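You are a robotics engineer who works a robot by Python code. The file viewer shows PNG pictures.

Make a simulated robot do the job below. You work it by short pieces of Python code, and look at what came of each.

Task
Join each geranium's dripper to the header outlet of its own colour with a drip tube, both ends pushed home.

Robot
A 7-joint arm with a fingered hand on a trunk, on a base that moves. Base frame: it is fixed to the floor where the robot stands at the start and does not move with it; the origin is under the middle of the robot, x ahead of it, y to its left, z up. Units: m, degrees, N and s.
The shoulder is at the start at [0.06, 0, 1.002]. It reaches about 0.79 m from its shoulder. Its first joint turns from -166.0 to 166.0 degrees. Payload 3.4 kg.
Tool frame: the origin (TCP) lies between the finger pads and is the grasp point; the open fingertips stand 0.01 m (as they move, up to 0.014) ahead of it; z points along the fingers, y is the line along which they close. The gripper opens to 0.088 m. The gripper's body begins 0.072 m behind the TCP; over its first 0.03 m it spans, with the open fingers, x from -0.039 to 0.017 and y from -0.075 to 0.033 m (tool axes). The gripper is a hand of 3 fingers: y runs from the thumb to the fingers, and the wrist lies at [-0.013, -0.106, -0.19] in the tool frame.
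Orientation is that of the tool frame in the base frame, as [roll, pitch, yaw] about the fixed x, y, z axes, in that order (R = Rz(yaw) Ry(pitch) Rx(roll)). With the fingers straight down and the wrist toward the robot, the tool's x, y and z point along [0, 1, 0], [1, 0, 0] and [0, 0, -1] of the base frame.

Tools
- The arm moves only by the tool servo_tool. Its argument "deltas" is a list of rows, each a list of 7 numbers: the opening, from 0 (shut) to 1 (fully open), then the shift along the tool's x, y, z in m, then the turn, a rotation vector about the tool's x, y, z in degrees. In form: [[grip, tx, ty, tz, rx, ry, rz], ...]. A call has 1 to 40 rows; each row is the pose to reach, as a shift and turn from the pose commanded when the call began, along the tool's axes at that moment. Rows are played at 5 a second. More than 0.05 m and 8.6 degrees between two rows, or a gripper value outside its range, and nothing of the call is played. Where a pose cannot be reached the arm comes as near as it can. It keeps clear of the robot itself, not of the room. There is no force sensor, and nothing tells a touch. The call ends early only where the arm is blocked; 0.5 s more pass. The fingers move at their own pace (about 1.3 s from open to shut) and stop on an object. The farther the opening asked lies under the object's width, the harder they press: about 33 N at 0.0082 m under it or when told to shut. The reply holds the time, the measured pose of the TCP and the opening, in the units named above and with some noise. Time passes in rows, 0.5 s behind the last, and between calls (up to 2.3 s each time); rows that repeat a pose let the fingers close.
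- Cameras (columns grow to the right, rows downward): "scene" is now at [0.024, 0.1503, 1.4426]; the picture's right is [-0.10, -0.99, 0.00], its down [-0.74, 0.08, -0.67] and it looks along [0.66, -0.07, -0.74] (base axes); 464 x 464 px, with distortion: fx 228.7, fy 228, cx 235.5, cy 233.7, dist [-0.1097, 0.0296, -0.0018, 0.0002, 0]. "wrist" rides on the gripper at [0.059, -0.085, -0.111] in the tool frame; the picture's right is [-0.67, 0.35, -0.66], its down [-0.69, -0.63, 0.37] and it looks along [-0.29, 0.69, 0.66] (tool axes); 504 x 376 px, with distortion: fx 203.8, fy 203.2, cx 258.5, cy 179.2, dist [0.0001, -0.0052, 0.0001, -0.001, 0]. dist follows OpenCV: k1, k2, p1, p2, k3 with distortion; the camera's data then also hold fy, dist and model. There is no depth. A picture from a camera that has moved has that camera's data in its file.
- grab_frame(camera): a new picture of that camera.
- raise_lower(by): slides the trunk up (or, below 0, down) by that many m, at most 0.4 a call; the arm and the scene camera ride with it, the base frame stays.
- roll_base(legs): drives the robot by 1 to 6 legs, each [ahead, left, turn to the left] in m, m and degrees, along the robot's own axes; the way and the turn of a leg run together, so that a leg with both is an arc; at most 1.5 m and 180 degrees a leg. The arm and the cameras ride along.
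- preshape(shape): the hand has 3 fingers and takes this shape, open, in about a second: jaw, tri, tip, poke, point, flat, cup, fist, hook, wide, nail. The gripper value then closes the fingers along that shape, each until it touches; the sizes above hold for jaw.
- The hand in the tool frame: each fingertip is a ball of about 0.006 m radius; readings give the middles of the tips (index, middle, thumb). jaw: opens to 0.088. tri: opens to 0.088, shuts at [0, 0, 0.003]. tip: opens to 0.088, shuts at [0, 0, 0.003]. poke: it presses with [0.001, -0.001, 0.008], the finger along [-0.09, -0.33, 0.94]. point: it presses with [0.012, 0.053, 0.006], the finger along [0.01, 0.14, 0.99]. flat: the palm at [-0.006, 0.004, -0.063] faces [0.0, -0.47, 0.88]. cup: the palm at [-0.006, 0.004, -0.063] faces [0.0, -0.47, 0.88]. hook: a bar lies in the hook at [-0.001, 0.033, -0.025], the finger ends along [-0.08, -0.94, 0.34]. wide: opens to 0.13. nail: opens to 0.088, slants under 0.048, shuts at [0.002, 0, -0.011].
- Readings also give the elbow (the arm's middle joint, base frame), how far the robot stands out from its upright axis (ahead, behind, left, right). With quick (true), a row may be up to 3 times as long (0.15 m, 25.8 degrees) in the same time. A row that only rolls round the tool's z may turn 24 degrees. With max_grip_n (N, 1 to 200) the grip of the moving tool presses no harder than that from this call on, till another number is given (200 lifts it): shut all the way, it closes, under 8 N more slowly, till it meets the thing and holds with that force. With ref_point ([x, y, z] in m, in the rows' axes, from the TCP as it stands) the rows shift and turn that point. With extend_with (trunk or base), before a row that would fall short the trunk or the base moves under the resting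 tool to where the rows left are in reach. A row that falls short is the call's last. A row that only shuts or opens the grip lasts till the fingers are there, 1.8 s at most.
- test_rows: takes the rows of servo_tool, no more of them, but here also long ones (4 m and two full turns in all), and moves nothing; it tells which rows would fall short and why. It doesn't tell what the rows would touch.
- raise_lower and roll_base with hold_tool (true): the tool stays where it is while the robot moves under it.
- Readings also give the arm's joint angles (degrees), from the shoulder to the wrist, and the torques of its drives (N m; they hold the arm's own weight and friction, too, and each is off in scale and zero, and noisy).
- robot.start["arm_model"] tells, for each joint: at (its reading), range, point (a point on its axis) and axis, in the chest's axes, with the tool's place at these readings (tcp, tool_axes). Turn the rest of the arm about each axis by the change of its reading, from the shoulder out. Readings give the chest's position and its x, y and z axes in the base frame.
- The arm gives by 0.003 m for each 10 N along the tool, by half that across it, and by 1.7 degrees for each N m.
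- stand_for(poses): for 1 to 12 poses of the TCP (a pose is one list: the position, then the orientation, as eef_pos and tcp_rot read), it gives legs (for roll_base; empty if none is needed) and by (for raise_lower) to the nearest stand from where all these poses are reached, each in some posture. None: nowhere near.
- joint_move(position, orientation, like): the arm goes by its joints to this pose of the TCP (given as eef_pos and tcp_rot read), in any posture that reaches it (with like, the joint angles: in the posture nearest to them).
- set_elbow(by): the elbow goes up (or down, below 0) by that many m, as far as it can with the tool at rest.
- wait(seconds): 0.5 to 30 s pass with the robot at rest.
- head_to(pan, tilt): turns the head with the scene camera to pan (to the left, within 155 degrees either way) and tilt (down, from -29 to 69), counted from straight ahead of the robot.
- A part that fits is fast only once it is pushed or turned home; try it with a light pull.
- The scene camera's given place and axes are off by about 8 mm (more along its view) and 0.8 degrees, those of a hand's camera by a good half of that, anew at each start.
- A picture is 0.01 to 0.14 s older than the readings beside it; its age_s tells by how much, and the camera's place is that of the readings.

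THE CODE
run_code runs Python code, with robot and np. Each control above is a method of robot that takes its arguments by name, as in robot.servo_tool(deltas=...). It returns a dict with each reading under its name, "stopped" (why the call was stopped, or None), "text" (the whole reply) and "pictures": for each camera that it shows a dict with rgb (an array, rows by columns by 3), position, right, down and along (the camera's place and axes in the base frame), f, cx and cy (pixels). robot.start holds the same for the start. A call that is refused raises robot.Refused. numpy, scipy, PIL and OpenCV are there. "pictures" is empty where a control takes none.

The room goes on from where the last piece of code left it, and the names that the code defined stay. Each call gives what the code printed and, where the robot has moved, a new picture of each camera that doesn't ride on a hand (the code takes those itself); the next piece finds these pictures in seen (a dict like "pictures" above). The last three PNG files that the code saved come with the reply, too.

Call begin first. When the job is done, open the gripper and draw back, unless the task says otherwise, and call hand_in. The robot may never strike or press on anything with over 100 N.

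Request:
begin()

```text
The code runs in /workdir/runs/start0.
t: 0.0
eef_pos: [0.3104, 0.211, 1.057]
tcp_rot: [179.9, 0.0, 90.1]
width: 0.0874
shape: jaw
fingertips: [[0.0051, 0.0492, 0.0023], [-0.009, 0.0496, 0.0026], [-0.0005, -0.05, 0.0009]]
joint angles: [-29.2, -23.9, 18.4, 120.2, -22.6, 58.5, 55.6]
joint torques: [0.46, -2.39, -0.57, -7.19, -0.35, -0.29, 0.01]
elbow: [-0.0105, -0.0259, 1.2557]
trunk travel left (down, up): [-0.475, 0.115]
robot x, y, heading: [-0.0006, 0.0009, 0.3]
stands out: [0.374, 0.245, 0.288, 0.236]
chest position: [-0.0001, 0.0001, 1.0013]
chest axes: [[1.0, 0.0, 0.0008], [0.0, 1.0, -0.0007], [-0.0008, 0.0007, 1.0]]
head pan, tilt: [-5.8, 48.1]
at 0 s; pictures: scene
```

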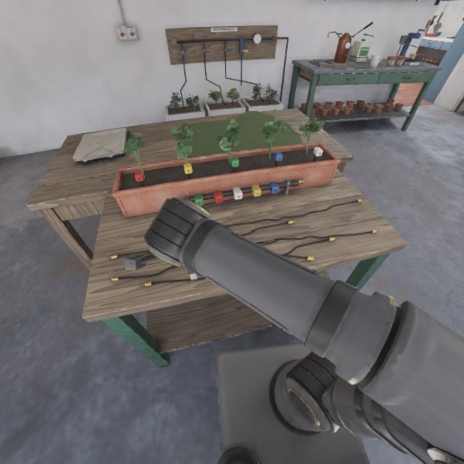

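```python
import pprint
from PIL import Image
s=robot.start
for k,v in s.items():
    if k!='pictures': print(k, v)
for k,v in s['pictures'].items():
    print(k,{a:b for a,b in v.items() if a!='rgb'})
w=robot.grab_frame(camera='wrist')
print(w.keys())
p=w['pictures']['wrist']
print({a:b for a,b in p.items() if a!='rgb'})
Image.fromarray(p['rgb']).resize((1008,752),Image.LANCZOS).save('w.png')
Image.fromarray(s['pictures']['scene']['rgb']).resize((1392,1392),Image.LANCZOS).save('s.png')
```

```text
stopped None
text t: 0.0
eef_pos: [0.3104, 0.211, 1.057]
tcp_rot: [179.9, 0.0, 90.1]
width: 0.0874
shape: jaw
fingertips: [[0.0051, 0.0492, 0.0023], [-0.009, 0.0496, 0.0026], [-0.0005, -0.05, 0.0009]]
joint angles: [-29.2, -23.9, 18.4, 120.2, -22.6, 58.5, 55.6]
joint torques: [0.46, -2.39, -0.57, -7.19, -0.35, -0.29, 0.01]
elbow: [-0.0105, -0.0259, 1.2557]
trunk travel left (down, up): [-0.475, 0.115]
robot x, y, heading: [-0.0006, 0.0009, 0.3]
stands out: [0.374, 0.245, 0.288, 0.236]
chest position: [-0.0001, 0.0001, 1.0013]
chest axes: [[1.0, 0.0, 0.0008], [0.0, 1.0, -0.0007], [-0.0008, 0.0007, 1.0]]
head pan, tilt: [-5.8, 48.1]
t 0.0
eef_pos [0.3104, 0.211, 1.057]
tcp_rot [179.9, 0.0, 90.1]
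width 0.0874
shape jaw
fingertips [[0.0051, 0.0492, 0.0023], [-0.009, 0.0496, 0.0026], [-0.0005, -0.05, 0.0009]]
joint angles [-29.2, -23.9, 18.4, 120.2, -22.6, 58.5, 55.6]
joint torques [0.46, -2.39, -0.57, -7.19, -0.35, -0.29, 0.01]
elbow [-0.0105, -0.0259, 1.2557]
trunk travel left (down, up) [-0.475, 0.115]
robot x, y, heading [-0.0006, 0.0009, 0.3]
stands out [0.374, 0.245, 0.288, 0.236]
chest position [-0.0001, 0.0001, 1.0013]
chest axes [[1.0, 0.0, 0.0008], [0.0, 1.0, -0.0007], [-0.0008, 0.0007, 1.0]]
head pan, tilt [-5.8, 48.1]
arm_model {'at': [-29.23, -23.91, 18.41, 120.22, -22.65, 58.48, 55.63], 'range': [[-164.0, 164.0], [-84.0, 118.0], [-147.0, 147.0], [2.0, 147.0], [-164.0, 164.0], [-115.0, 115.0], [-172.0, 172.0]], 'point': [[0.0607, -0.0006, -0.1532], [0.0608, -0.0007, 0.0003], [0.0333, -0.0163, 0.0717], [-0.0104, -0.0285, 0.2516], [0.059, 0.0476, 0.2725], [0.2066, 0.1963, 0.2455], [0.2487, 0.1963, 0.1895]], 'axis': [[-0.0008, 0.0007, -1.0], [-0.4884, 0.8726, 0.001], [-0.3529, -0.1986, 0.9143], [-0.7154, 0.6871, -0.1269], [0.6987, 0.7038, -0.128], [-0.6597, 0.5647, -0.4959], [0.6012, 0.0006, -0.7991]], 'slides': [False, False, False, False, False, False, False], 'tcp': [0.3123, 0.2091, 0.0556], 'tool_axes': [[-0.0001, 1.0, 0.0007], [1.0, 0.0001, -0.0008], [-0.0008, 0.0007, -1.0]]}
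scene {'position': array([0.024 , 0.1503, 1.4426]), 'right': array([-1.015e-01, -9.948e-01,  7.000e-04]), 'down': array([-0.7403,  0.0751, -0.6681]), 'along': array([ 0.6646, -0.0683, -0.7441]), 'f': 228.7, 'cx': 235.5, 'cy': 233.7, 'fy': 228.0, 'dist': array([-0.1097,  0.0296, -0.0018,  0.0002,  0.    ]), 'model': 'radial', 'age_s': 0.048}
wrist {'position': array([0.2246, 0.2704, 1.1666]), 'right': array([ 0.3478, -0.6691,  0.6567]), 'down': array([-0.6294, -0.6858, -0.3654]), 'along': array([ 0.6948, -0.2863, -0.6597]), 'f': 203.8, 'cx': 258.5, 'cy': 179.2, 'fy': 203.2, 'dist': array([ 0.0001, -0.0052,  0.0001, -0.001 ,  0.    ]), 'model': 'radial', 'age_s': 0.029}
dict_keys(['stopped', 'text', 'taken', 'pictures'])
{'position': array([0.2246, 0.2704, 1.1666]), 'right': array([ 0.3478, -0.6691,  0.6567]), 'down': array([-0.6294, -0.6858, -0.3654]), 'along': array([ 0.6948, -0.2863, -0.6597]), 'f': 203.8, 'cx': 258.5, 'cy': 179.2, 'fy': 203.2, 'dist': array([ 0.0001, -0.0052,  0.0001, -0.001 ,  0.    ]), 'model': 'radial', 'age_s': 0.029}
at 0 s; pictures: w.png, s.png
```

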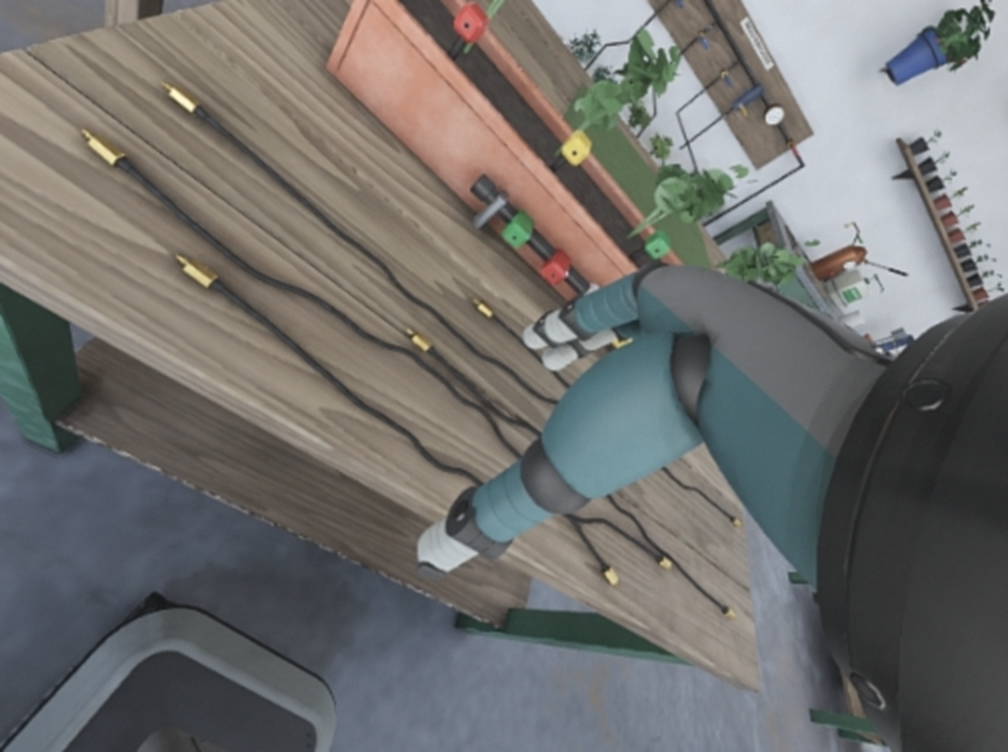

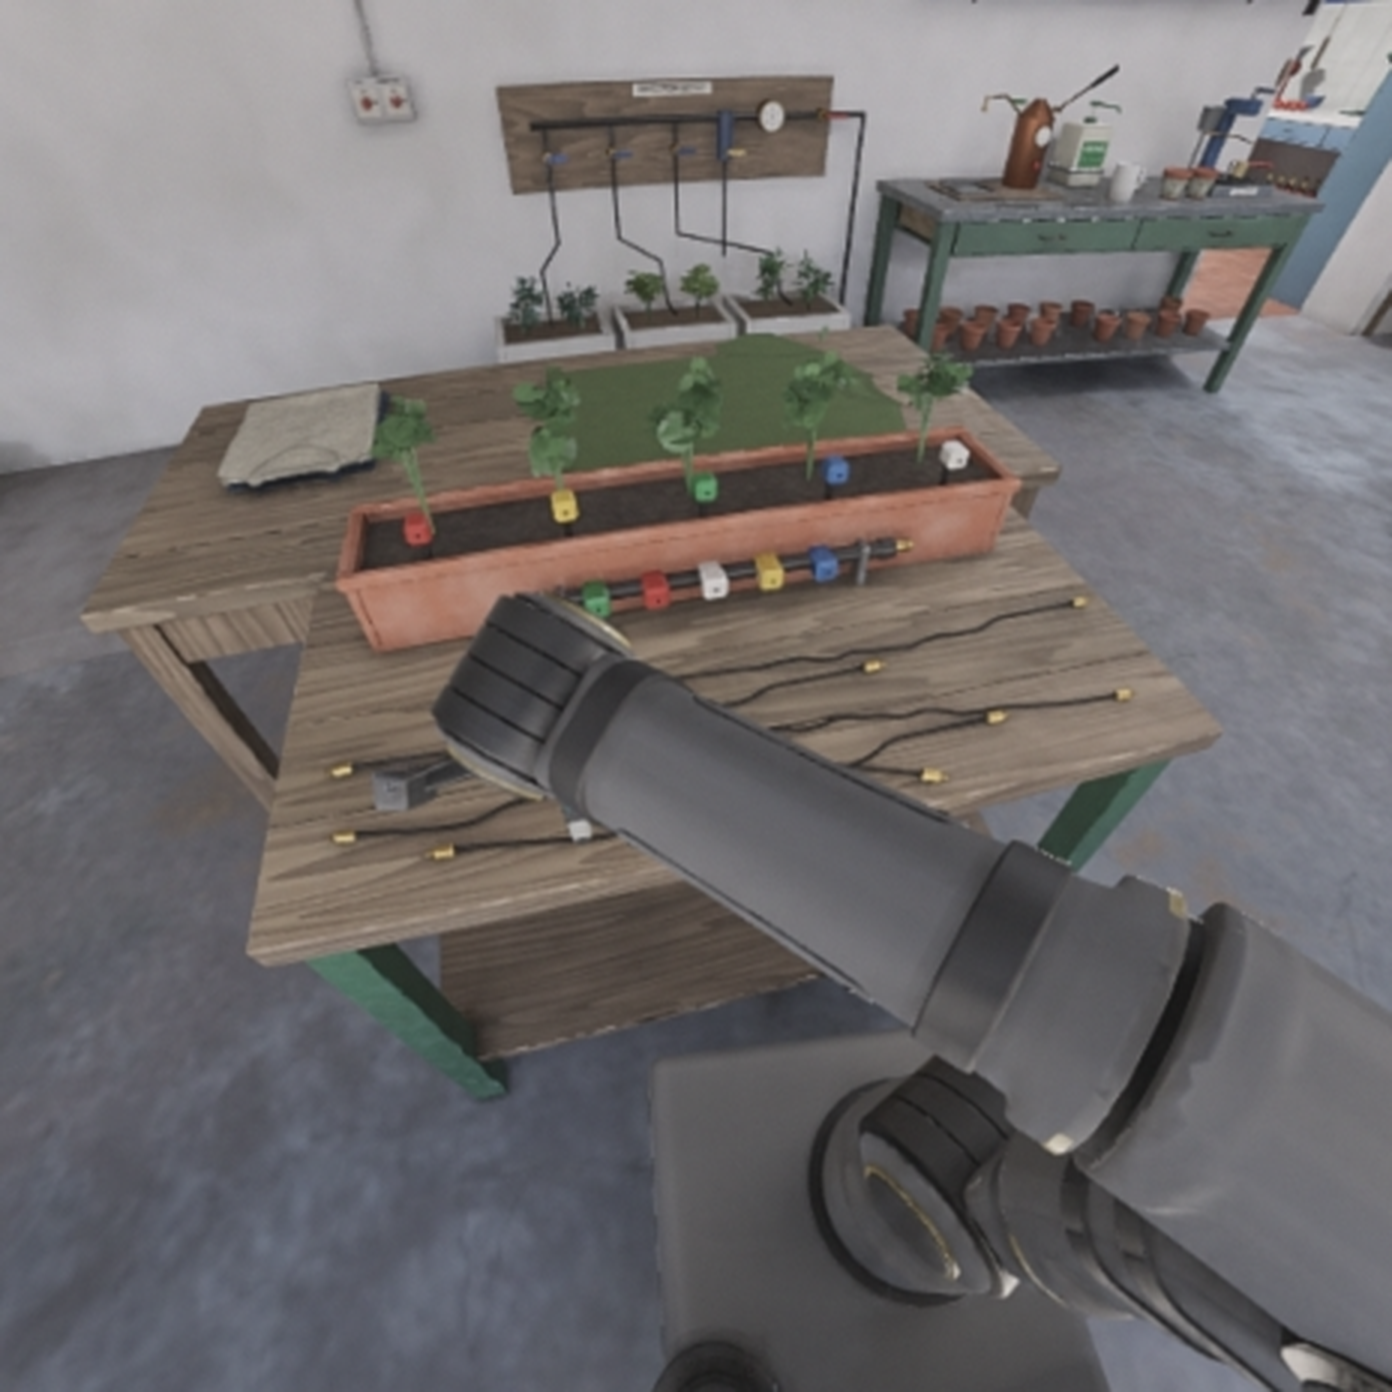

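```python
lib = r'''
import numpy as np, cv2, time, pickle
from PIL import Image, ImageDraw
from scipy.spatial.transform import Rotation as Rot
from scipy.optimize import least_squares
np.set_printoptions(precision=4, suppress=True, linewidth=150)
ST={'last':None,'grip':1.0,'cmd':None}
PICS={}
def rpy2R(r): return Rot.from_euler('xyz',r,degrees=True).as_matrix()
def R2rpy(R): return Rot.from_matrix(R).as_euler('xyz',degrees=True)
def unit(v): v=np.array(v,float); return v/np.linalg.norm(v)
def Rv(v): return Rot.from_rotvec(np.array(v,float),degrees=True).as_matrix()
def upd(r):
    if 'eef_pos' in r: ST['last']=r
    return r
def pose():
    r=ST['last']; return np.array(r['eef_pos'],float), rpy2R(r['tcp_rot'])
def camK(p): return np.array([[p['f'],0,p['cx']],[0,p.get('fy',p['f']),p['cy']],[0,0,1.]])
def camR(p):
    M=np.array([p['right'],p['down'],p['along']],float).T
    u,s,vt=np.linalg.svd(M); return u@vt
def proj(p,X):
    X=np.atleast_2d(np.array(X,float)); Xc=(X-np.array(p['position']))@camR(p)
    uv,_=cv2.projectPoints(Xc.reshape(-1,1,3),np.zeros(3),np.zeros(3),camK(p),np.array(p['dist'],float))
    return uv.reshape(-1,2)
def ray(p,uv):
    n=cv2.undistortPointsIter(np.array(uv,float).reshape(-1,1,2),camK(p),np.array(p['dist'],float),None,None,(3,50,1e-9)).reshape(2)
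    return np.array(p['position'],float), unit(camR(p)@np.array([n[0],n[1],1]))
def onz(p,uv,z):
    o,d=ray(p,uv); return o+d*(z-o[2])/d[2]
def onplane(p,uv,P,n):
    o,d=ray(p,uv); n=np.array(n,float); return o+d*((np.array(P)-o)@n)/(d@n)
def tri(obs):
    A=np.zeros((3,3)); b=np.zeros(3)
    for p,uv in obs:
        o,d=ray(p,uv); M=np.eye(3)-np.outer(d,d); A+=M; b+=M@o
    X=np.linalg.solve(A,b)
    return X,[np.round(proj(p,X)[0]-np.array(uv),1).tolist() for p,uv in obs]
def grab(cam,name=None):
    p=robot.grab_frame(camera=cam)['pictures'][cam]
    p=dict(p); p['tcp']=pose()
    if name: PICS[name]=p
    return p
def show(p,fn,box=None,s=2,marks=None,grid=None,gain=1.0):
    im=p['rgb'] if isinstance(p,dict) else p
    if gain!=1.0: im=np.clip(255*(im/255.)**(1/gain),0,255).astype(np.uint8)
    H,W=im.shape[:2]
    if box is None: box=(0,0,W,H)
    x0,y0,x1,y1=[int(round(b)) for b in box]
    I=Image.fromarray(im).crop((x0,y0,x1,y1)).resize((int((x1-x0)*s),int((y1-y0)*s)),Image.BICUBIC)
    d=ImageDraw.Draw(I)
    f=lambda u,v:((u-x0+.5)*s,(v-y0+.5)*s)
    if grid:
        for u in range((x0//grid+1)*grid,x1,grid):
            a=f(u,y0)[0]; d.line([(a,0),(a,8)],fill=(255,255,0)); d.text((a+2,8),str(u),fill=(255,255,0))
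            for v in range((y0//grid+1)*grid,y1,grid):
                a,b=f(u,v); d.line([(a-2,b),(a+2,b)],fill=(0,255,255)); d.line([(a,b-2),(a,b+2)],fill=(0,255,255))
        for v in range((y0//grid+1)*grid,y1,grid):
            b=f(x0,v)[1]; d.line([(0,b),(8,b)],fill=(255,255,0)); d.text((10,b-5),str(v),fill=(255,255,0))
    if marks is not None:
        for m in marks:
            a,b=f(m[0],m[1]); c=m[2] if len(m)>2 else (255,0,255)
            d.ellipse([a-2,b-2,a+2,b+2],outline=c)
    if fn: I.save(fn)
    return I
def brief(r):
    print({k:r.get(k) for k in ['t','eef_pos','tcp_rot','width','stopped','joint angles']})
def rows_for(P0,R0,wps,step=0.03,astep=7.0):
    rows=[]; Pa,Ra=P0,R0
    for (P,R,g) in wps:
        P=np.array(P,float)
        rv=Rot.from_matrix(Ra.T@R).as_rotvec(degrees=True)
        n=max(1,int(np.ceil(max(np.linalg.norm(P-Pa)/step,np.linalg.norm(rv)/astep)-1e-9)))
        for i in range(1,n+1):
            t=i/n; Pi=Pa+(P-Pa)*t; Ri=Ra@Rv(rv*t)
            rows.append((Pi,Ri,g))
        Pa,Ra=P,R
    return rows
def rel(P0,R0,rows):
    return [[float(g)]+(R0.T@(P-P0)).tolist()+Rot.from_matrix(R0.T@R).as_rotvec(degrees=True).tolist() for P,R,g in rows]
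'''
open('lib.py','w').write(lib); exec(lib)
upd(robot.start)
PICS['s0']=robot.start['pictures']['scene']; PICS['w0']=p
for nm,a,b in [('plugA',(341/3,771/3),(182/2,98/2)),('plugB',(344/3,837/3),(103/2,148/2)),('plugC',(443/3,852/3),(198/2,272/2)),('red',(417/3,530/3),(470/2,23/2)),('yel',(564/3,506/3),(575/2,148/2)),('hg',(596/3,601/3),(517/2,231/2)),('hr',(655/3,591/3),(555/2,268/2))]:
    print(nm,tri([(PICS['s0'],np.array(a)-.33),(PICS['w0'],np.array(b)-.25)]))
print([m for m in dir(robot) if not m.startswith('_')])
```

```text
plugA (array([0.512 , 0.521 , 0.8249]), [[0.0, -0.1], [-0.1, 0.0]])
plugB (array([0.4267, 0.4996, 0.8199]), [[-0.1, -0.3], [-0.2, 0.6]])
plugC (array([0.4155, 0.4002, 0.7917]), [[-0.6, 0.1], [1.2, 0.7]])
red (array([0.7788, 0.4397, 0.9624]), [[-0.1, -0.0], [0.1, 0.1]])
yel (array([0.8175, 0.2566, 0.9578]), [[-0.0, -0.0], [0.0, 0.0]])
hg (array([0.7699, 0.2282, 0.8338]), [[0.1, 0.1], [0.0, -0.2]])
hr (array([0.7817, 0.146 , 0.8349]), [[0.1, 0.1], [0.0, -0.2]])
['Refused', 'start']
at 0 s; pictures: none, as the robot has not moved
```

```python
lib2 = r'''
def sync():
    ST['cmd']=pose()
def move(wps,step=0.03,astep=7.0,hold=0,quiet=False,**kw):
    """wps: list of (P,R,g); absolute commanded poses"""
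    P0,R0=ST['cmd']
    rows=rows_for(P0,R0,wps,step,astep)
    rows+= [rows[-1]]*hold
    r=None
    while rows:
        ch=rows[:40]; rows=rows[40:]
        P0,R0=ST['cmd']
        r=upd(robot.servo_tool(deltas=rel(P0,R0,ch),**kw))
        ST['cmd']=(ch[-1][0].copy(),ch[-1][1].copy()); ST['grip']=ch[-1][2]
        P,R=pose()
        e=P-ST['cmd'][0]; ea=Rot.from_matrix(R@ST['cmd'][1].T).as_rotvec(degrees=True)
        if r['stopped'] or 'short' in r['text']:
            print('STOP',r['stopped'],r['text']); sync(); break
    if not quiet: print('t',r['t'],'P',P,'rpy',r['tcp_rot'],'err mm',np.round(e*1000,1),'deg',np.round(ea,1),'w',r['width'],'q',r['joint angles'])
    return r
def go(P=None,R=None,g=None,**kw):
    P=ST['cmd'][0] if P is None else np.array(P,float)
    R=ST['cmd'][1] if R is None else R
    g=ST['grip'] if g is None else g
    return move([(P,R,g)],**kw)
def test(wps,step=0.03):
    P0,R0=ST['cmd']
    rows=[(np.array(P,float),R,g) for P,R,g in wps]
    r=robot.test_rows(deltas=rel(P0,R0,rows)); print(r['text']); return r
R_DOWN=np.array([[0,1,0],[1,0,0],[0,0,-1.]])
'''
open('lib2.py','w').write(lib2); exec(lib2)
sync()
r=go([0.36,0.0,1.08],R_DOWN); print(r['text']); print(r['pictures'].keys())
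grab('wrist','w1'); grab('scene','s1')
r=go([0.34,-0.25,1.08],R_DOWN)
grab('wrist','w2'); grab('scene','s2')
show(PICS['w1'],'a.png'); show(PICS['w2'],'b.png'); show(PICS['s2'],'c.png',box=(60,100,430,340),s=4)
```

```text
t 3.0 P [ 0.3619 -0.0029  1.0778] rpy [179.8, 0.1, 90.1] err mm [ 1.9 -2.9 -2.2] deg [-0.1 -0.2  0.1] w 0.0875 q [-28.3, -36.6, -20.0, 124.1, -20.6, 54.7, 14.6]
t: 3.0
eef_pos: [0.3619, -0.0029, 1.0778]
tcp_rot: [179.8, 0.1, 90.1]
width: 0.0875
shape: jaw
fingertips: [[0.0051, 0.0492, 0.0023], [-0.009, 0.0496, 0.0026], [-0.0005, -0.05, 0.0009]]
joint angles: [-28.3, -36.6, -20.0, 124.1, -20.6, 54.7, 14.6]
joint torques: [0.23, 0.8, 1.73, -7.46, -0.05, -0.53, -0.01]
elbow: [-0.0478, -0.0719, 1.2313]
joints allow a turn about the tool's z of: [130.0, -140.0]
trunk travel left (down, up): [-0.475, 0.115]
robot x, y, heading: [-0.0006, 0.0009, 0.3]
stands out: [0.425, 0.245, 0.237, 0.236]
chest position: [-0.001, 0.0004, 1.0021]
chest axes: [[1.0, 0.0, 0.0008], [0.0, 1.0, -0.0004], [-0.0008, 0.0004, 1.0]]
head pan, tilt: [-5.8, 48.1]
dict_keys([])
t 5.4 P [ 0.3406 -0.251   1.0788] rpy [179.8, 0.0, 90.2] err mm [ 0.6 -1.  -1.2] deg [ 0.  -0.2  0.2] w 0.0875 q [-41.3, -40.9, -65.5, 101.9, -21.8, 62.2, -25.3]
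at 5 s; pictures: scene, a.png, b.png, c.png
```

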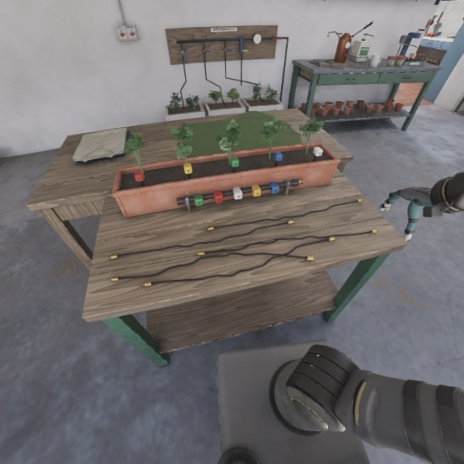

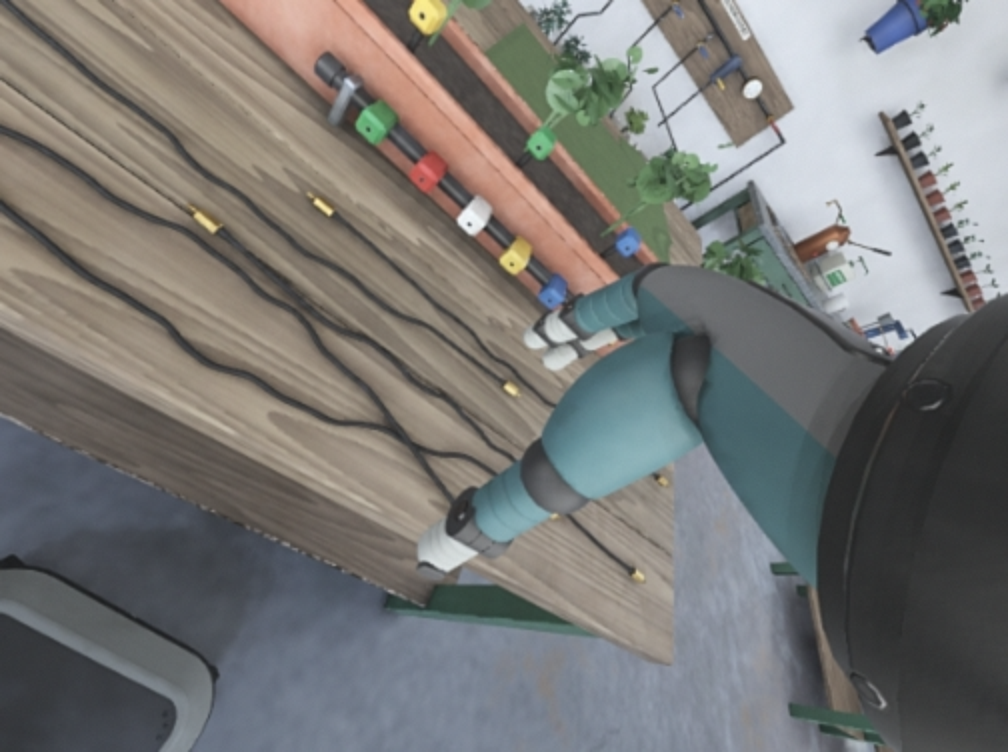

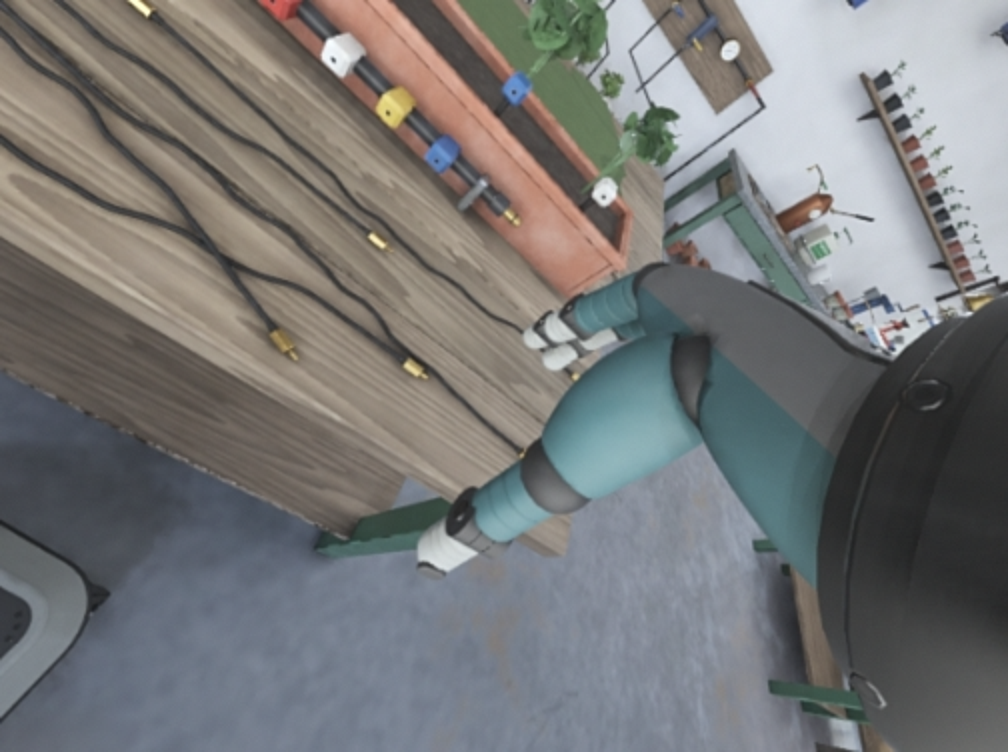

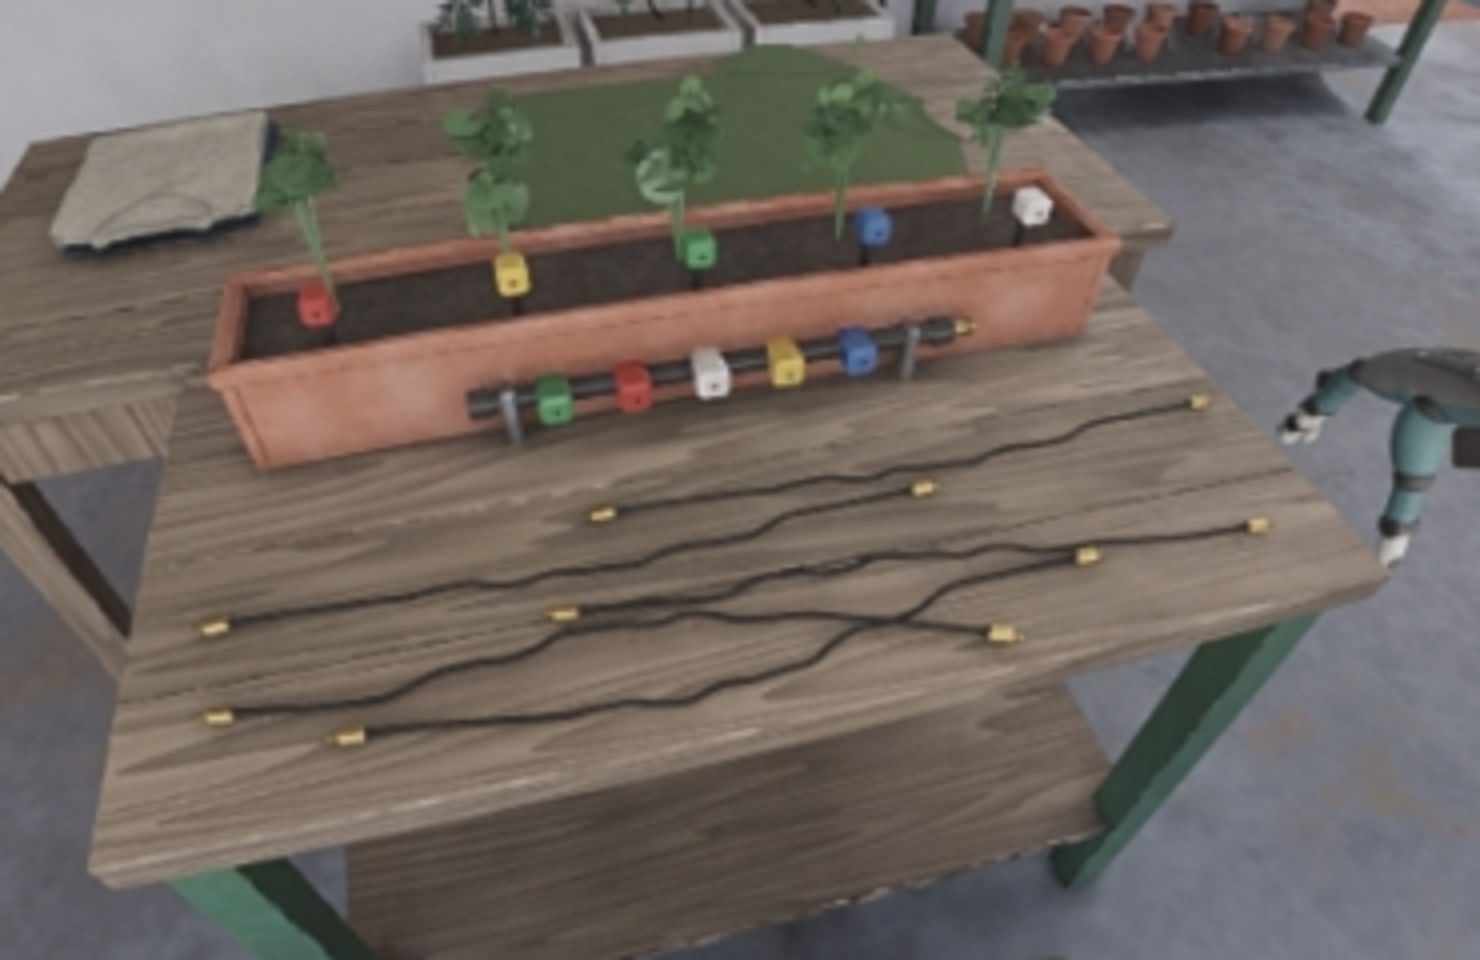

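```python
S=PICS['s2']
def sp(u,v): return np.array([60+u/4-.5,100+v/4-.5])
def wp(u,v): return np.array([u/2-.5,v/2-.5])
W0,W1,W2=PICS['w0'],PICS['w1'],PICS['w2']
D={
'hg':[(S,sp(556,409)),(W0,wp(514,236)),(W1,wp(369,125))],
'hr':[(S,sp(635,394)),(W0,wp(552,273)),(W1,wp(423,176))],
'hw':[(S,sp(714,381)),(W1,wp(469,220)),(W2,wp(335,63))],
'hy':[(S,sp(790,371)),(W1,wp(511,262)),(W2,wp(388,112))],
'hb':[(S,sp(863,360)),(W1,wp(549,295)),(W2,wp(435,159))],
'dr':[(S,sp(317,314)),(W0,wp(470,24))],
'dy':[(S,sp(512,283)),(W0,wp(576,149)),(W1,wp(424,18))],
'dg':[(S,sp(702,256)),(W0,wp(657,247)),(W1,wp(541,146))],
'db':[(S,sp(876,233)),(W1,wp(627,245)),(W2,wp(517,90))],
'dw':[(S,sp(1039,211)),(W2,wp(605,194))],
'p1L':[(S,sp(603,514)),(W0,wp(485,309)),(W1,wp(323,207))],
'p2R':[(S,sp(922,487)),(W1,wp(511,388)),(W2,wp(377,240))],
'p3L':[(S,sp(565,613)),(W0,wp(421,342)),(W1,wp(206,221))],
'pR4':[(S,sp(1001,634)),(W0,wp(611,575)),(W2,wp(282,341))],
'pR5':[(S,sp(1086,555)),(W0,wp(664,562)),(W2,wp(413,367))],
'pR3':[(S,sp(1258,525)),(W0,wp(729,612)),(W1,wp(637,574))],
}
for k,o in D.items(): print(k,*tri(o))
for nm,uv in dict(FL=(90,866),FR=(1388,578),BL=(185,380),BR=(1110,280),plL=(262,468),plR=(1085,335)).items(): print(nm,onz(S,sp(*uv),0.79))
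for nm,uv in dict(legR=(1070,888)).items(): print(nm,onz(S,sp(*uv),0.0))
print(onz(S,(163,366),0))
show(S,'a.png',box=(60,240,420,464),s=4,grid=20,gain=1.3)
```

```text
hg [0.7317 0.2284 0.8522] [[-0.9, 0.9], [1.3, -0.7], [0.8, 1.2]]
hr [0.7527 0.1494 0.8464] [[-0.9, 1.0], [1.1, -0.7], [1.1, 1.1]]
hw [0.7613 0.0687 0.8473] [[-1.2, 1.5], [1.4, 1.7], [1.4, -2.0]]
hy [ 0.7647 -0.0108  0.8524] [[-1.1, 1.3], [1.5, 0.9], [1.0, -1.0]]
hb [ 0.7759 -0.0879  0.8532] [[-1.7, 1.2], [1.3, 1.8], [1.5, -1.3]]
dr [0.755  0.4321 0.9703] [[-0.2, -0.0], [0.2, 0.3]]
dy [0.7857 0.2554 0.9679] [[-0.5, 0.2], [-0.1, 0.7], [0.8, -0.4]]
dg [0.817  0.0742 0.9666] [[-1.0, 0.0], [0.4, 0.2], [0.5, 1.0]]
db [ 0.8361 -0.1034  0.9701] [[-1.0, 0.4], [1.1, 0.7], [0.2, 0.0]]
dw [ 0.8493 -0.2809  0.9782] [[-0.7, 1.1], [1.8, -0.5]]
p1L [0.627  0.1888 0.8075] [[-1.1, 0.6], [0.9, 0.3], [1.2, 0.5]]
p2R [ 0.6248 -0.121   0.8133] [[-1.1, 0.9], [1.2, 1.1], [1.0, -0.8]]
p3L [0.5113 0.2245 0.8098] [[-1.1, 0.3], [1.2, 0.3], [0.7, 0.9]]
pR4 [ 0.4504 -0.1451  0.8075] [[-1.6, 0.7], [1.4, 0.7], [1.5, 0.7]]
pR5 [ 0.5281 -0.2531  0.8061] [[-1.7, 1.1], [1.4, 0.3], [1.6, 0.6]]
pR3 [ 0.5612 -0.4633  0.7883] [[-0.6, 1.0], [-0.3, -0.8], [1.8, 0.5]]
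FL [0.318  0.5873 0.79  ]
FR [ 0.4838 -0.5667  0.79  ]
BL [0.9168 0.6759 0.79  ]
BR [ 1.0094 -0.4946  0.79  ]
plL [0.7507 0.5446 0.79  ]
plR [ 0.8912 -0.4102  0.79  ]
legR [ 0.4903 -0.4922  0.    ]
[0.3323 0.5372 0.    ]
at 5 s; pictures: a.png
```

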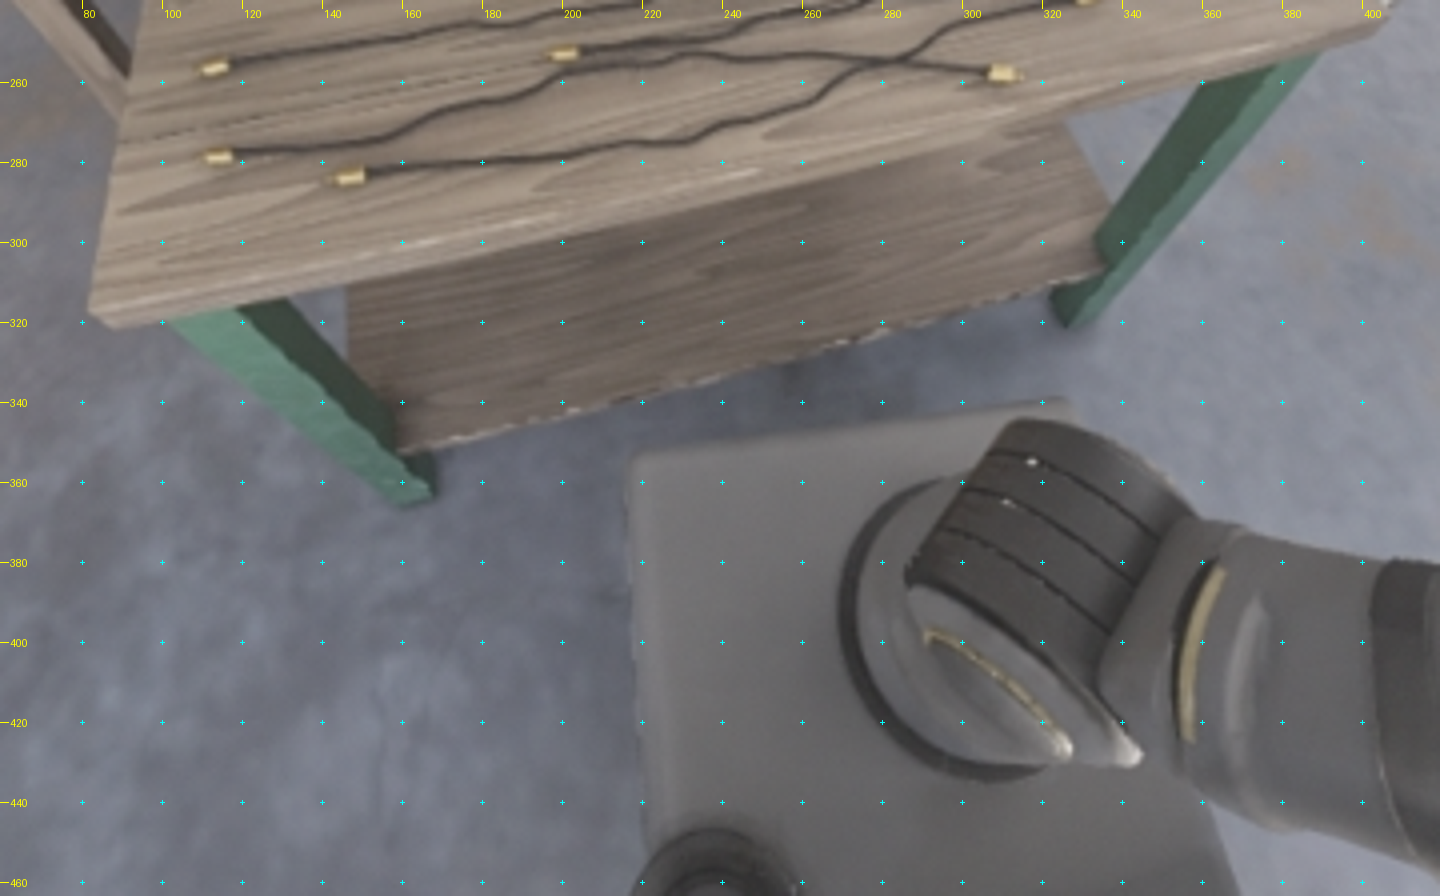

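```python
print(onz(S,(219,354),0.83),onz(S,(323,340),0.83))
r=go([0.36,-0.1,1.10],R_DOWN)
r=upd(robot.raise_lower(by=0.06)); print(r['text'])
r=upd(robot.roll_base(legs=[[0,0,7.9],[0.10,0,0]])); print(r['text']); sync()
```

```text
[0.172  0.1757 0.83  ] [ 0.1751 -0.0955  0.83  ]
t 7.3 P [ 0.3614 -0.1009  1.1026] rpy [179.9, 0.1, 90.1] err mm [ 1.4 -0.9  2.6] deg [-0.1 -0.1  0.1] w 0.0875 q [-31.1, -37.9, -37.1, 114.6, -20.3, 59.7, -2.8]
t: 8.5
eef_pos: [0.3616, -0.1021, 1.1622]
tcp_rot: [179.8, 0.1, 90.1]
width: 0.0875
shape: jaw
fingertips: [[0.0051, 0.0492, 0.0023], [-0.009, 0.0496, 0.0026], [-0.0005, -0.05, 0.0009]]
joint angles: [-31.1, -37.8, -37.1, 114.4, -20.2, 59.8, -2.9]
joint torques: [0.59, 1.92, 3.72, -6.94, 0.13, -0.35, 0.02]
elbow: [-0.0465, -0.0884, 1.2835]
trunk travel left (down, up): [-0.535, 0.055]
robot x, y, heading: [-0.0006, 0.0009, 0.3]
stands out: [0.425, 0.245, 0.237, 0.236]
chest position: [-0.0004, -0.0003, 1.0607]
chest axes: [[1.0, 0.0, 0.0008], [0.0, 1.0, -0.0002], [-0.0008, 0.0002, 1.0]]
head pan, tilt: [-5.8, 48.1]
t: 10.4
eef_pos: [0.4729, -0.0366, 1.1626]
tcp_rot: [179.9, 0.0, 98.0]
width: 0.0875
shape: jaw
fingertips: [[0.0051, 0.0492, 0.0023], [-0.009, 0.0496, 0.0026], [-0.0005, -0.05, 0.0009]]
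joint angles: [-31.1, -37.8, -37.0, 114.3, -20.1, 59.9, -2.8]
joint torques: [0.53, 1.14, 3.64, -6.06, 0.02, -0.53, 0.02]
elbow: [0.0648, -0.0779, 1.2812]
trunk travel left (down, up): [-0.534, 0.056]
robot x, y, heading: [0.098, 0.0141, 8.1]
stands out: [0.424, 0.273, 0.266, 0.265]
chest position: [0.1001, 0.0134, 1.0602]
chest axes: [[0.9902, 0.1394, 0.0016], [-0.1394, 0.9902, -0.0003], [-0.0016, 0.0, 1.0]]
head pan, tilt: [-5.8, 48.1]
at 10 s; pictures: scene
```

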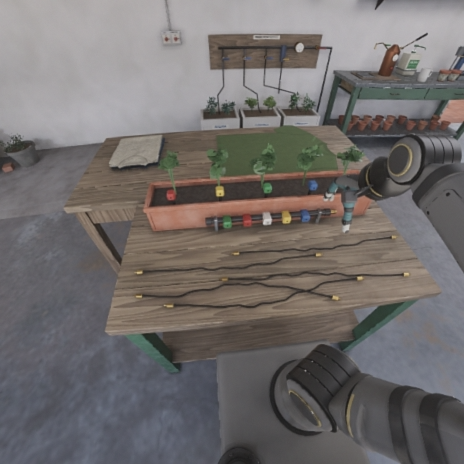

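```python
lib3=r'''
TA=8.2
RT=Rv([0,0,TA]); Nn=RT[:,0]; Ll=RT[:,1]; Zz=np.array([0,0,1.])
def TB(n,l,z): return RT@np.array([n,l,z],float)
def BT(P): return RT.T@np.array(P,float)
def hdir(yaw,el=0):
    a=np.radians(yaw+TA); e=np.radians(el); return np.array([np.cos(a)*np.cos(e),np.sin(a)*np.cos(e),np.sin(e)])
def Rh(n,th,conv='M',roll=0):
    n=unit(n); d=unit(-Zz+n*(Zz@n)); d=Rv(n*roll)@d
    c,s=np.cos(np.radians(th)),np.sin(np.radians(th))
    z=n*s+d*c
    x=(-n*c+d*s) if conv=='M' else (n*c-d*s)
    return np.array([x,np.cross(z,x),z]).T
'''
open('lib3.py','w').write(lib3); exec(lib3)
for th in (0,20,35):
  for conv in 'MP':
    print(th,conv); test([(TB(0.62,0.0,1.0),Rh(Nn,th,conv),1)])
```

```text
0 M
every row is in reach
fingertips at the last pose, as now bent (base frame): [[0.602, 0.136, 0.998], [0.616, 0.139, 0.997], [0.621, 0.039, 0.999]]
0 P
every row is in reach
fingertips at the last pose, as now bent (base frame): [[0.626, 0.041, 0.998], [0.612, 0.038, 0.997], [0.607, 0.138, 0.999]]
20 M
every row is in reach
fingertips at the last pose, as now bent (base frame): [[0.603, 0.136, 0.996], [0.616, 0.139, 1.0], [0.622, 0.039, 0.999]]
20 P
every row is in reach
fingertips at the last pose, as now bent (base frame): [[0.626, 0.041, 0.999], [0.614, 0.038, 0.994], [0.607, 0.138, 0.999]]
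35 M
every row is in reach
fingertips at the last pose, as now bent (base frame): [[0.604, 0.137, 0.995], [0.616, 0.139, 1.002], [0.622, 0.039, 0.999]]
35 P
every row is in reach
fingertips at the last pose, as now bent (base frame): [[0.626, 0.041, 1.001], [0.616, 0.038, 0.992], [0.608, 0.138, 0.999]]
at 10 s; pictures: scene
```

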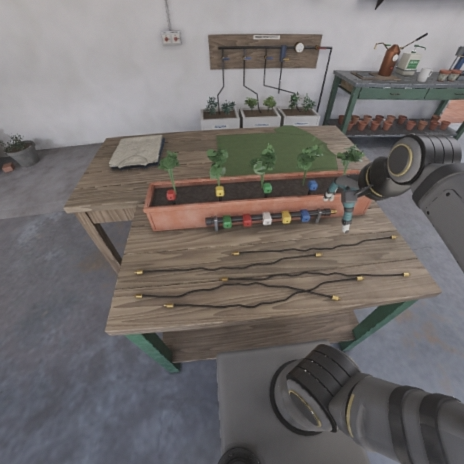

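```python
r=go(TB(0.60,-0.04,1.02),Rh(Nn,35,'M')); grab('wrist','w3'); grab('scene','s3')
r=go(TB(0.66,-0.04,0.90),Rh(Nn,35,'M')); grab('wrist','w4'); print(r['text'])
show(PICS['w3'],'a.png',s=2.5); show(PICS['w4'],'b.png',s=2.5)
```

```text
t 13.7 P [0.6003 0.0454 1.02  ] rpy [-179.9, 34.8, -171.7] err mm [ 0.7 -0.6  0. ] deg [-0.1  0.2  0. ] w 0.0875 q [-92.3, -67.4, -81.1, 108.8, -36.2, 49.9, -90.0]
t 15.3 P [0.6589 0.0554 0.9001] rpy [179.9, 34.7, -171.8] err mm [-0.1  0.9  0.1] deg [0.  0.3 0.1] w 0.0875 q [-108.0, -72.0, -103.3, 98.5, -33.7, 37.2, -104.2]
t: 15.3
eef_pos: [0.6589, 0.0554, 0.9001]
tcp_rot: [179.9, 34.7, -171.8]
width: 0.0875
shape: jaw
fingertips: [[0.0051, 0.0492, 0.0023], [-0.009, 0.0496, 0.0026], [-0.0005, -0.05, 0.0009]]
joint angles: [-108.0, -72.0, -103.3, 98.5, -33.7, 37.2, -104.2]
joint torques: [0.22, 12.02, 8.15, -1.78, 0.32, -0.36, -0.02]
elbow: [0.3008, -0.1875, 1.133]
joints allow a turn about the tool's z of: [360.0, -130.0]
trunk travel left (down, up): [-0.534, 0.056]
robot x, y, heading: [0.098, 0.0141, 8.1]
stands out: [0.577, 0.273, 0.266, 0.299]
chest position: [0.1011, 0.0149, 1.0615]
chest axes: [[0.9902, 0.1395, 0.0002], [-0.1395, 0.9902, 0.0], [-0.0002, 0.0, 1.0]]
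head pan, tilt: [-5.8, 48.1]
at 15 s; pictures: scene, a.png, b.png
```

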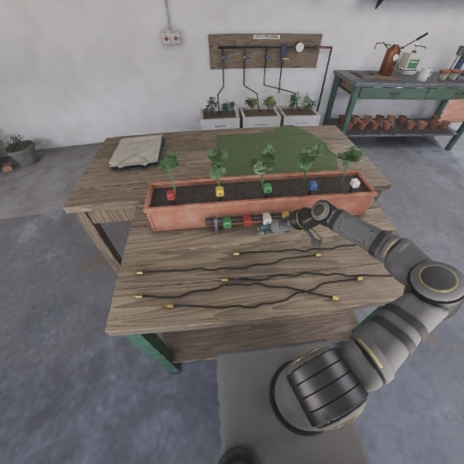

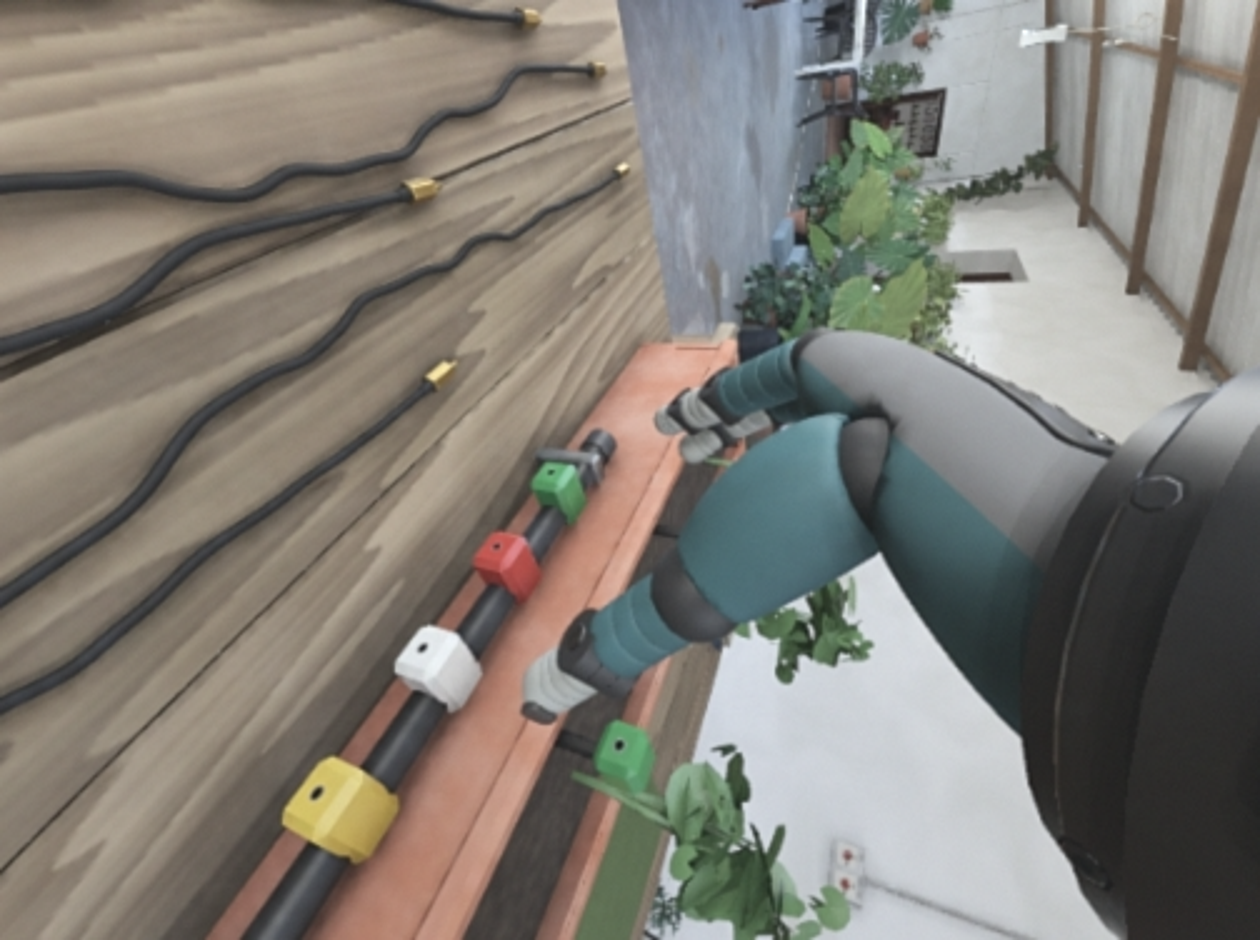

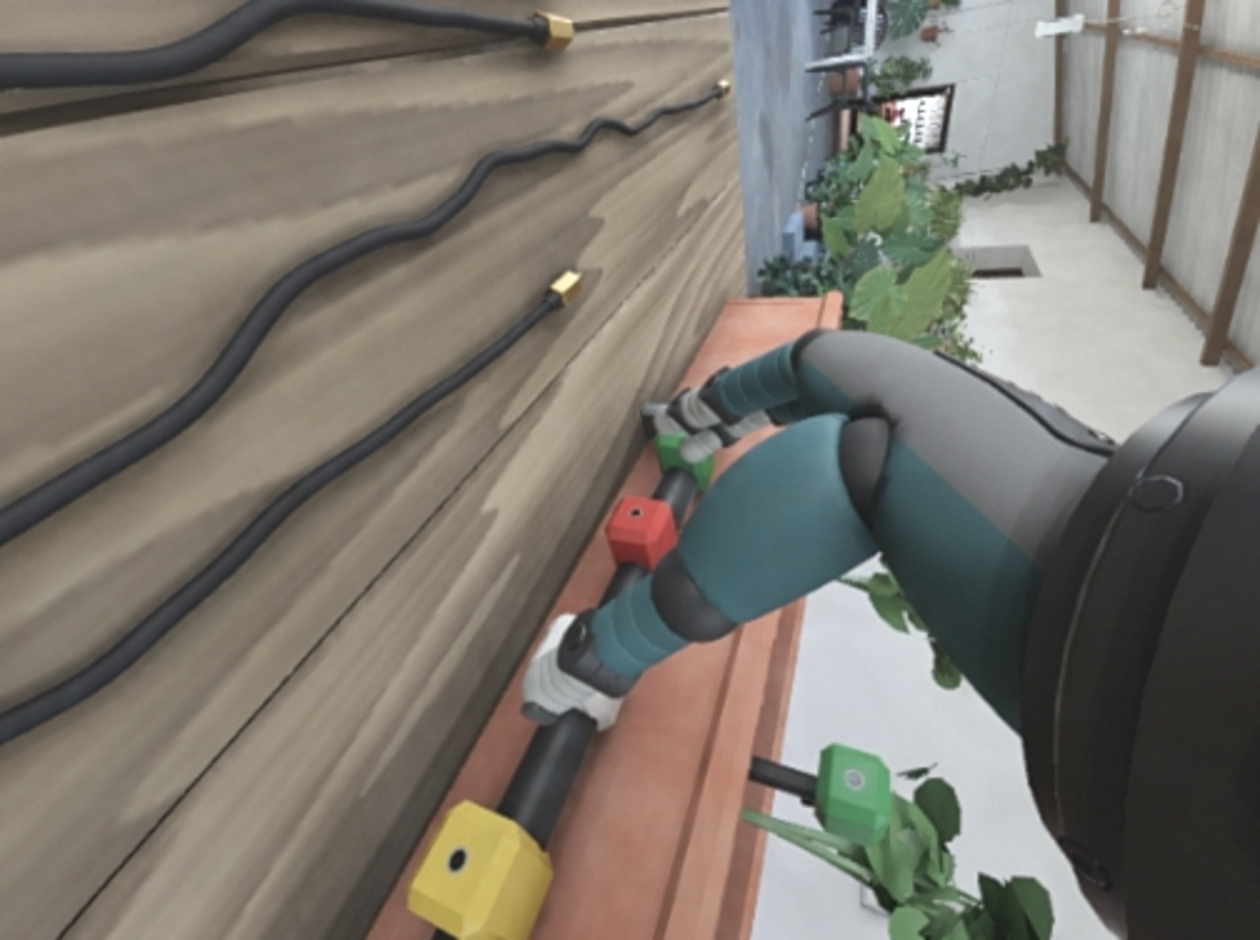

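```python
def w25(u,v): return np.array([u/2.5-.5,v/2.5-.5])
W3,W4=PICS['w3'],PICS['w4']
for k,a,b in [('hy',(317,793),(458,860)),('hr',(496,547),(635,512)),('dg',(619,745),(854,780))]:
    X,e=tri([(W3,w25(*a)),(W4,w25(*b))]); print(k,BT(X),e)
for k,a,b in [('p1L',(440,374),(565,287)),('p3L',(421,190),(553,31))]:
    X,e=tri([(W3,w25(*a)),(W4,w25(*b))]); print(k,BT(X),e)
i=0
for l in (0.04,0.12,0.20):
    r=go(TB(0.66,l,0.90),Rh(Nn,35,'M')); grab('wrist','c%d'%i); i+=1
for l in (0.20,0.10,0.0,-0.1,-0.2):
    r=go(TB(0.68,l,1.0),Rh(Nn,45,'M')); grab('wrist','c%d'%i); i+=1
def sheet(names,fn,cols=2,s=1.3,**kw):
    ims=[show(PICS[n] if isinstance(n,str) else n,None,s=s,**kw) for n in names]
    w,h=ims[0].size; rws=(len(ims)+cols-1)//cols
    I=Image.new('RGB',(w*cols,h*rws))
    for j,im in enumerate(ims): I.paste(im,((j%cols)*w,(j//cols)*h))
    I.save(fn)
sheet(['c0','c1','c2','c3'],'a.png'); sheet(['c4','c5','c6','c7'],'b.png')
```

```text
hy [ 0.7397 -0.1143  0.8508] [[-0.3, 0.4], [0.3, -0.7]]
hr [0.7426 0.0452 0.8481] [[0.1, 0.3], [-0.1, -0.4]]
dg [ 0.7929 -0.035   0.9676] [[-0.1, 0.8], [-0.1, -1.1]]
p1L [0.6398 0.1066 0.8032] [[0.4, 0.5], [-0.4, -0.6]]
p3L [0.5333 0.1599 0.8021] [[0.4, 0.3], [-0.4, -0.6]]
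t 16.4 P [0.6478 0.1346 0.8995] rpy [-179.9, 34.6, -171.9] err mm [ 0.3  0.9 -0.5] deg [-0.1  0.4 -0.2] w 0.0875 q [-116.6, -65.7, -106.2, 104.7, -35.3, 26.1, -92.9]
t 17.6 P [0.6373 0.2148 0.8994] rpy [-179.9, 34.7, -171.7] err mm [ 1.2  1.9 -0.6] deg [-0.1  0.3  0. ] w 0.0875 q [-130.0, -58.8, -111.5, 105.5, -35.7, 17.1, -81.5]
t 19.5 P [0.6258 0.2927 0.8994] rpy [-179.9, 34.8, -171.7] err mm [ 1.1  0.6 -0.6] deg [-0.1  0.2  0. ] w 0.0875 q [-147.1, -52.3, -120.0, 102.7, -35.0, 10.3, -70.0]
t 20.9 P [0.6452 0.2955 0.9984] rpy [-179.6, 44.8, -171.6] err mm [ 0.7  0.6 -1.6] deg [-0.3  0.2 -0.1] w 0.0875 q [-141.2, -42.5, -111.4, 102.3, -30.0, 11.6, -73.7]
t 22.3 P [0.6579 0.1943 1.    ] rpy [-179.6, 44.8, -171.5] err mm [-0.9 -1.7  0. ] deg [-0.3  0.2  0. ] w 0.0875 q [-119.6, -53.3, -98.7, 105.8, -32.4, 20.4, -86.3]
t 23.6 P [0.6735 0.0949 0.9993] rpy [-179.6, 44.8, -171.5] err mm [ 0.5 -2.1 -0.7] deg [-0.3  0.2  0. ] w 0.0875 q [-107.0, -64.4, -93.0, 101.8, -33.0, 32.9, -99.1]
t 24.9 P [ 0.6886 -0.0035  0.9998] rpy [-179.8, 44.8, -171.7] err mm [ 1.3 -1.5 -0.2] deg [-0.2  0.2 -0. ] w 0.0875 q [-101.7, -72.5, -90.8, 90.4, -32.0, 47.1, -111.0]
t 26.3 P [ 0.7037 -0.0997  0.9991] rpy [-179.8, 44.8, -171.6] err mm [ 2.1  1.3 -0.9] deg [-0.2  0.2  0.1] w 0.0875 q [-103.2, -73.7, -95.6, 71.3, -23.5, 60.7, -126.0]
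at 26 s; pictures: scene, a.png, b.png
```

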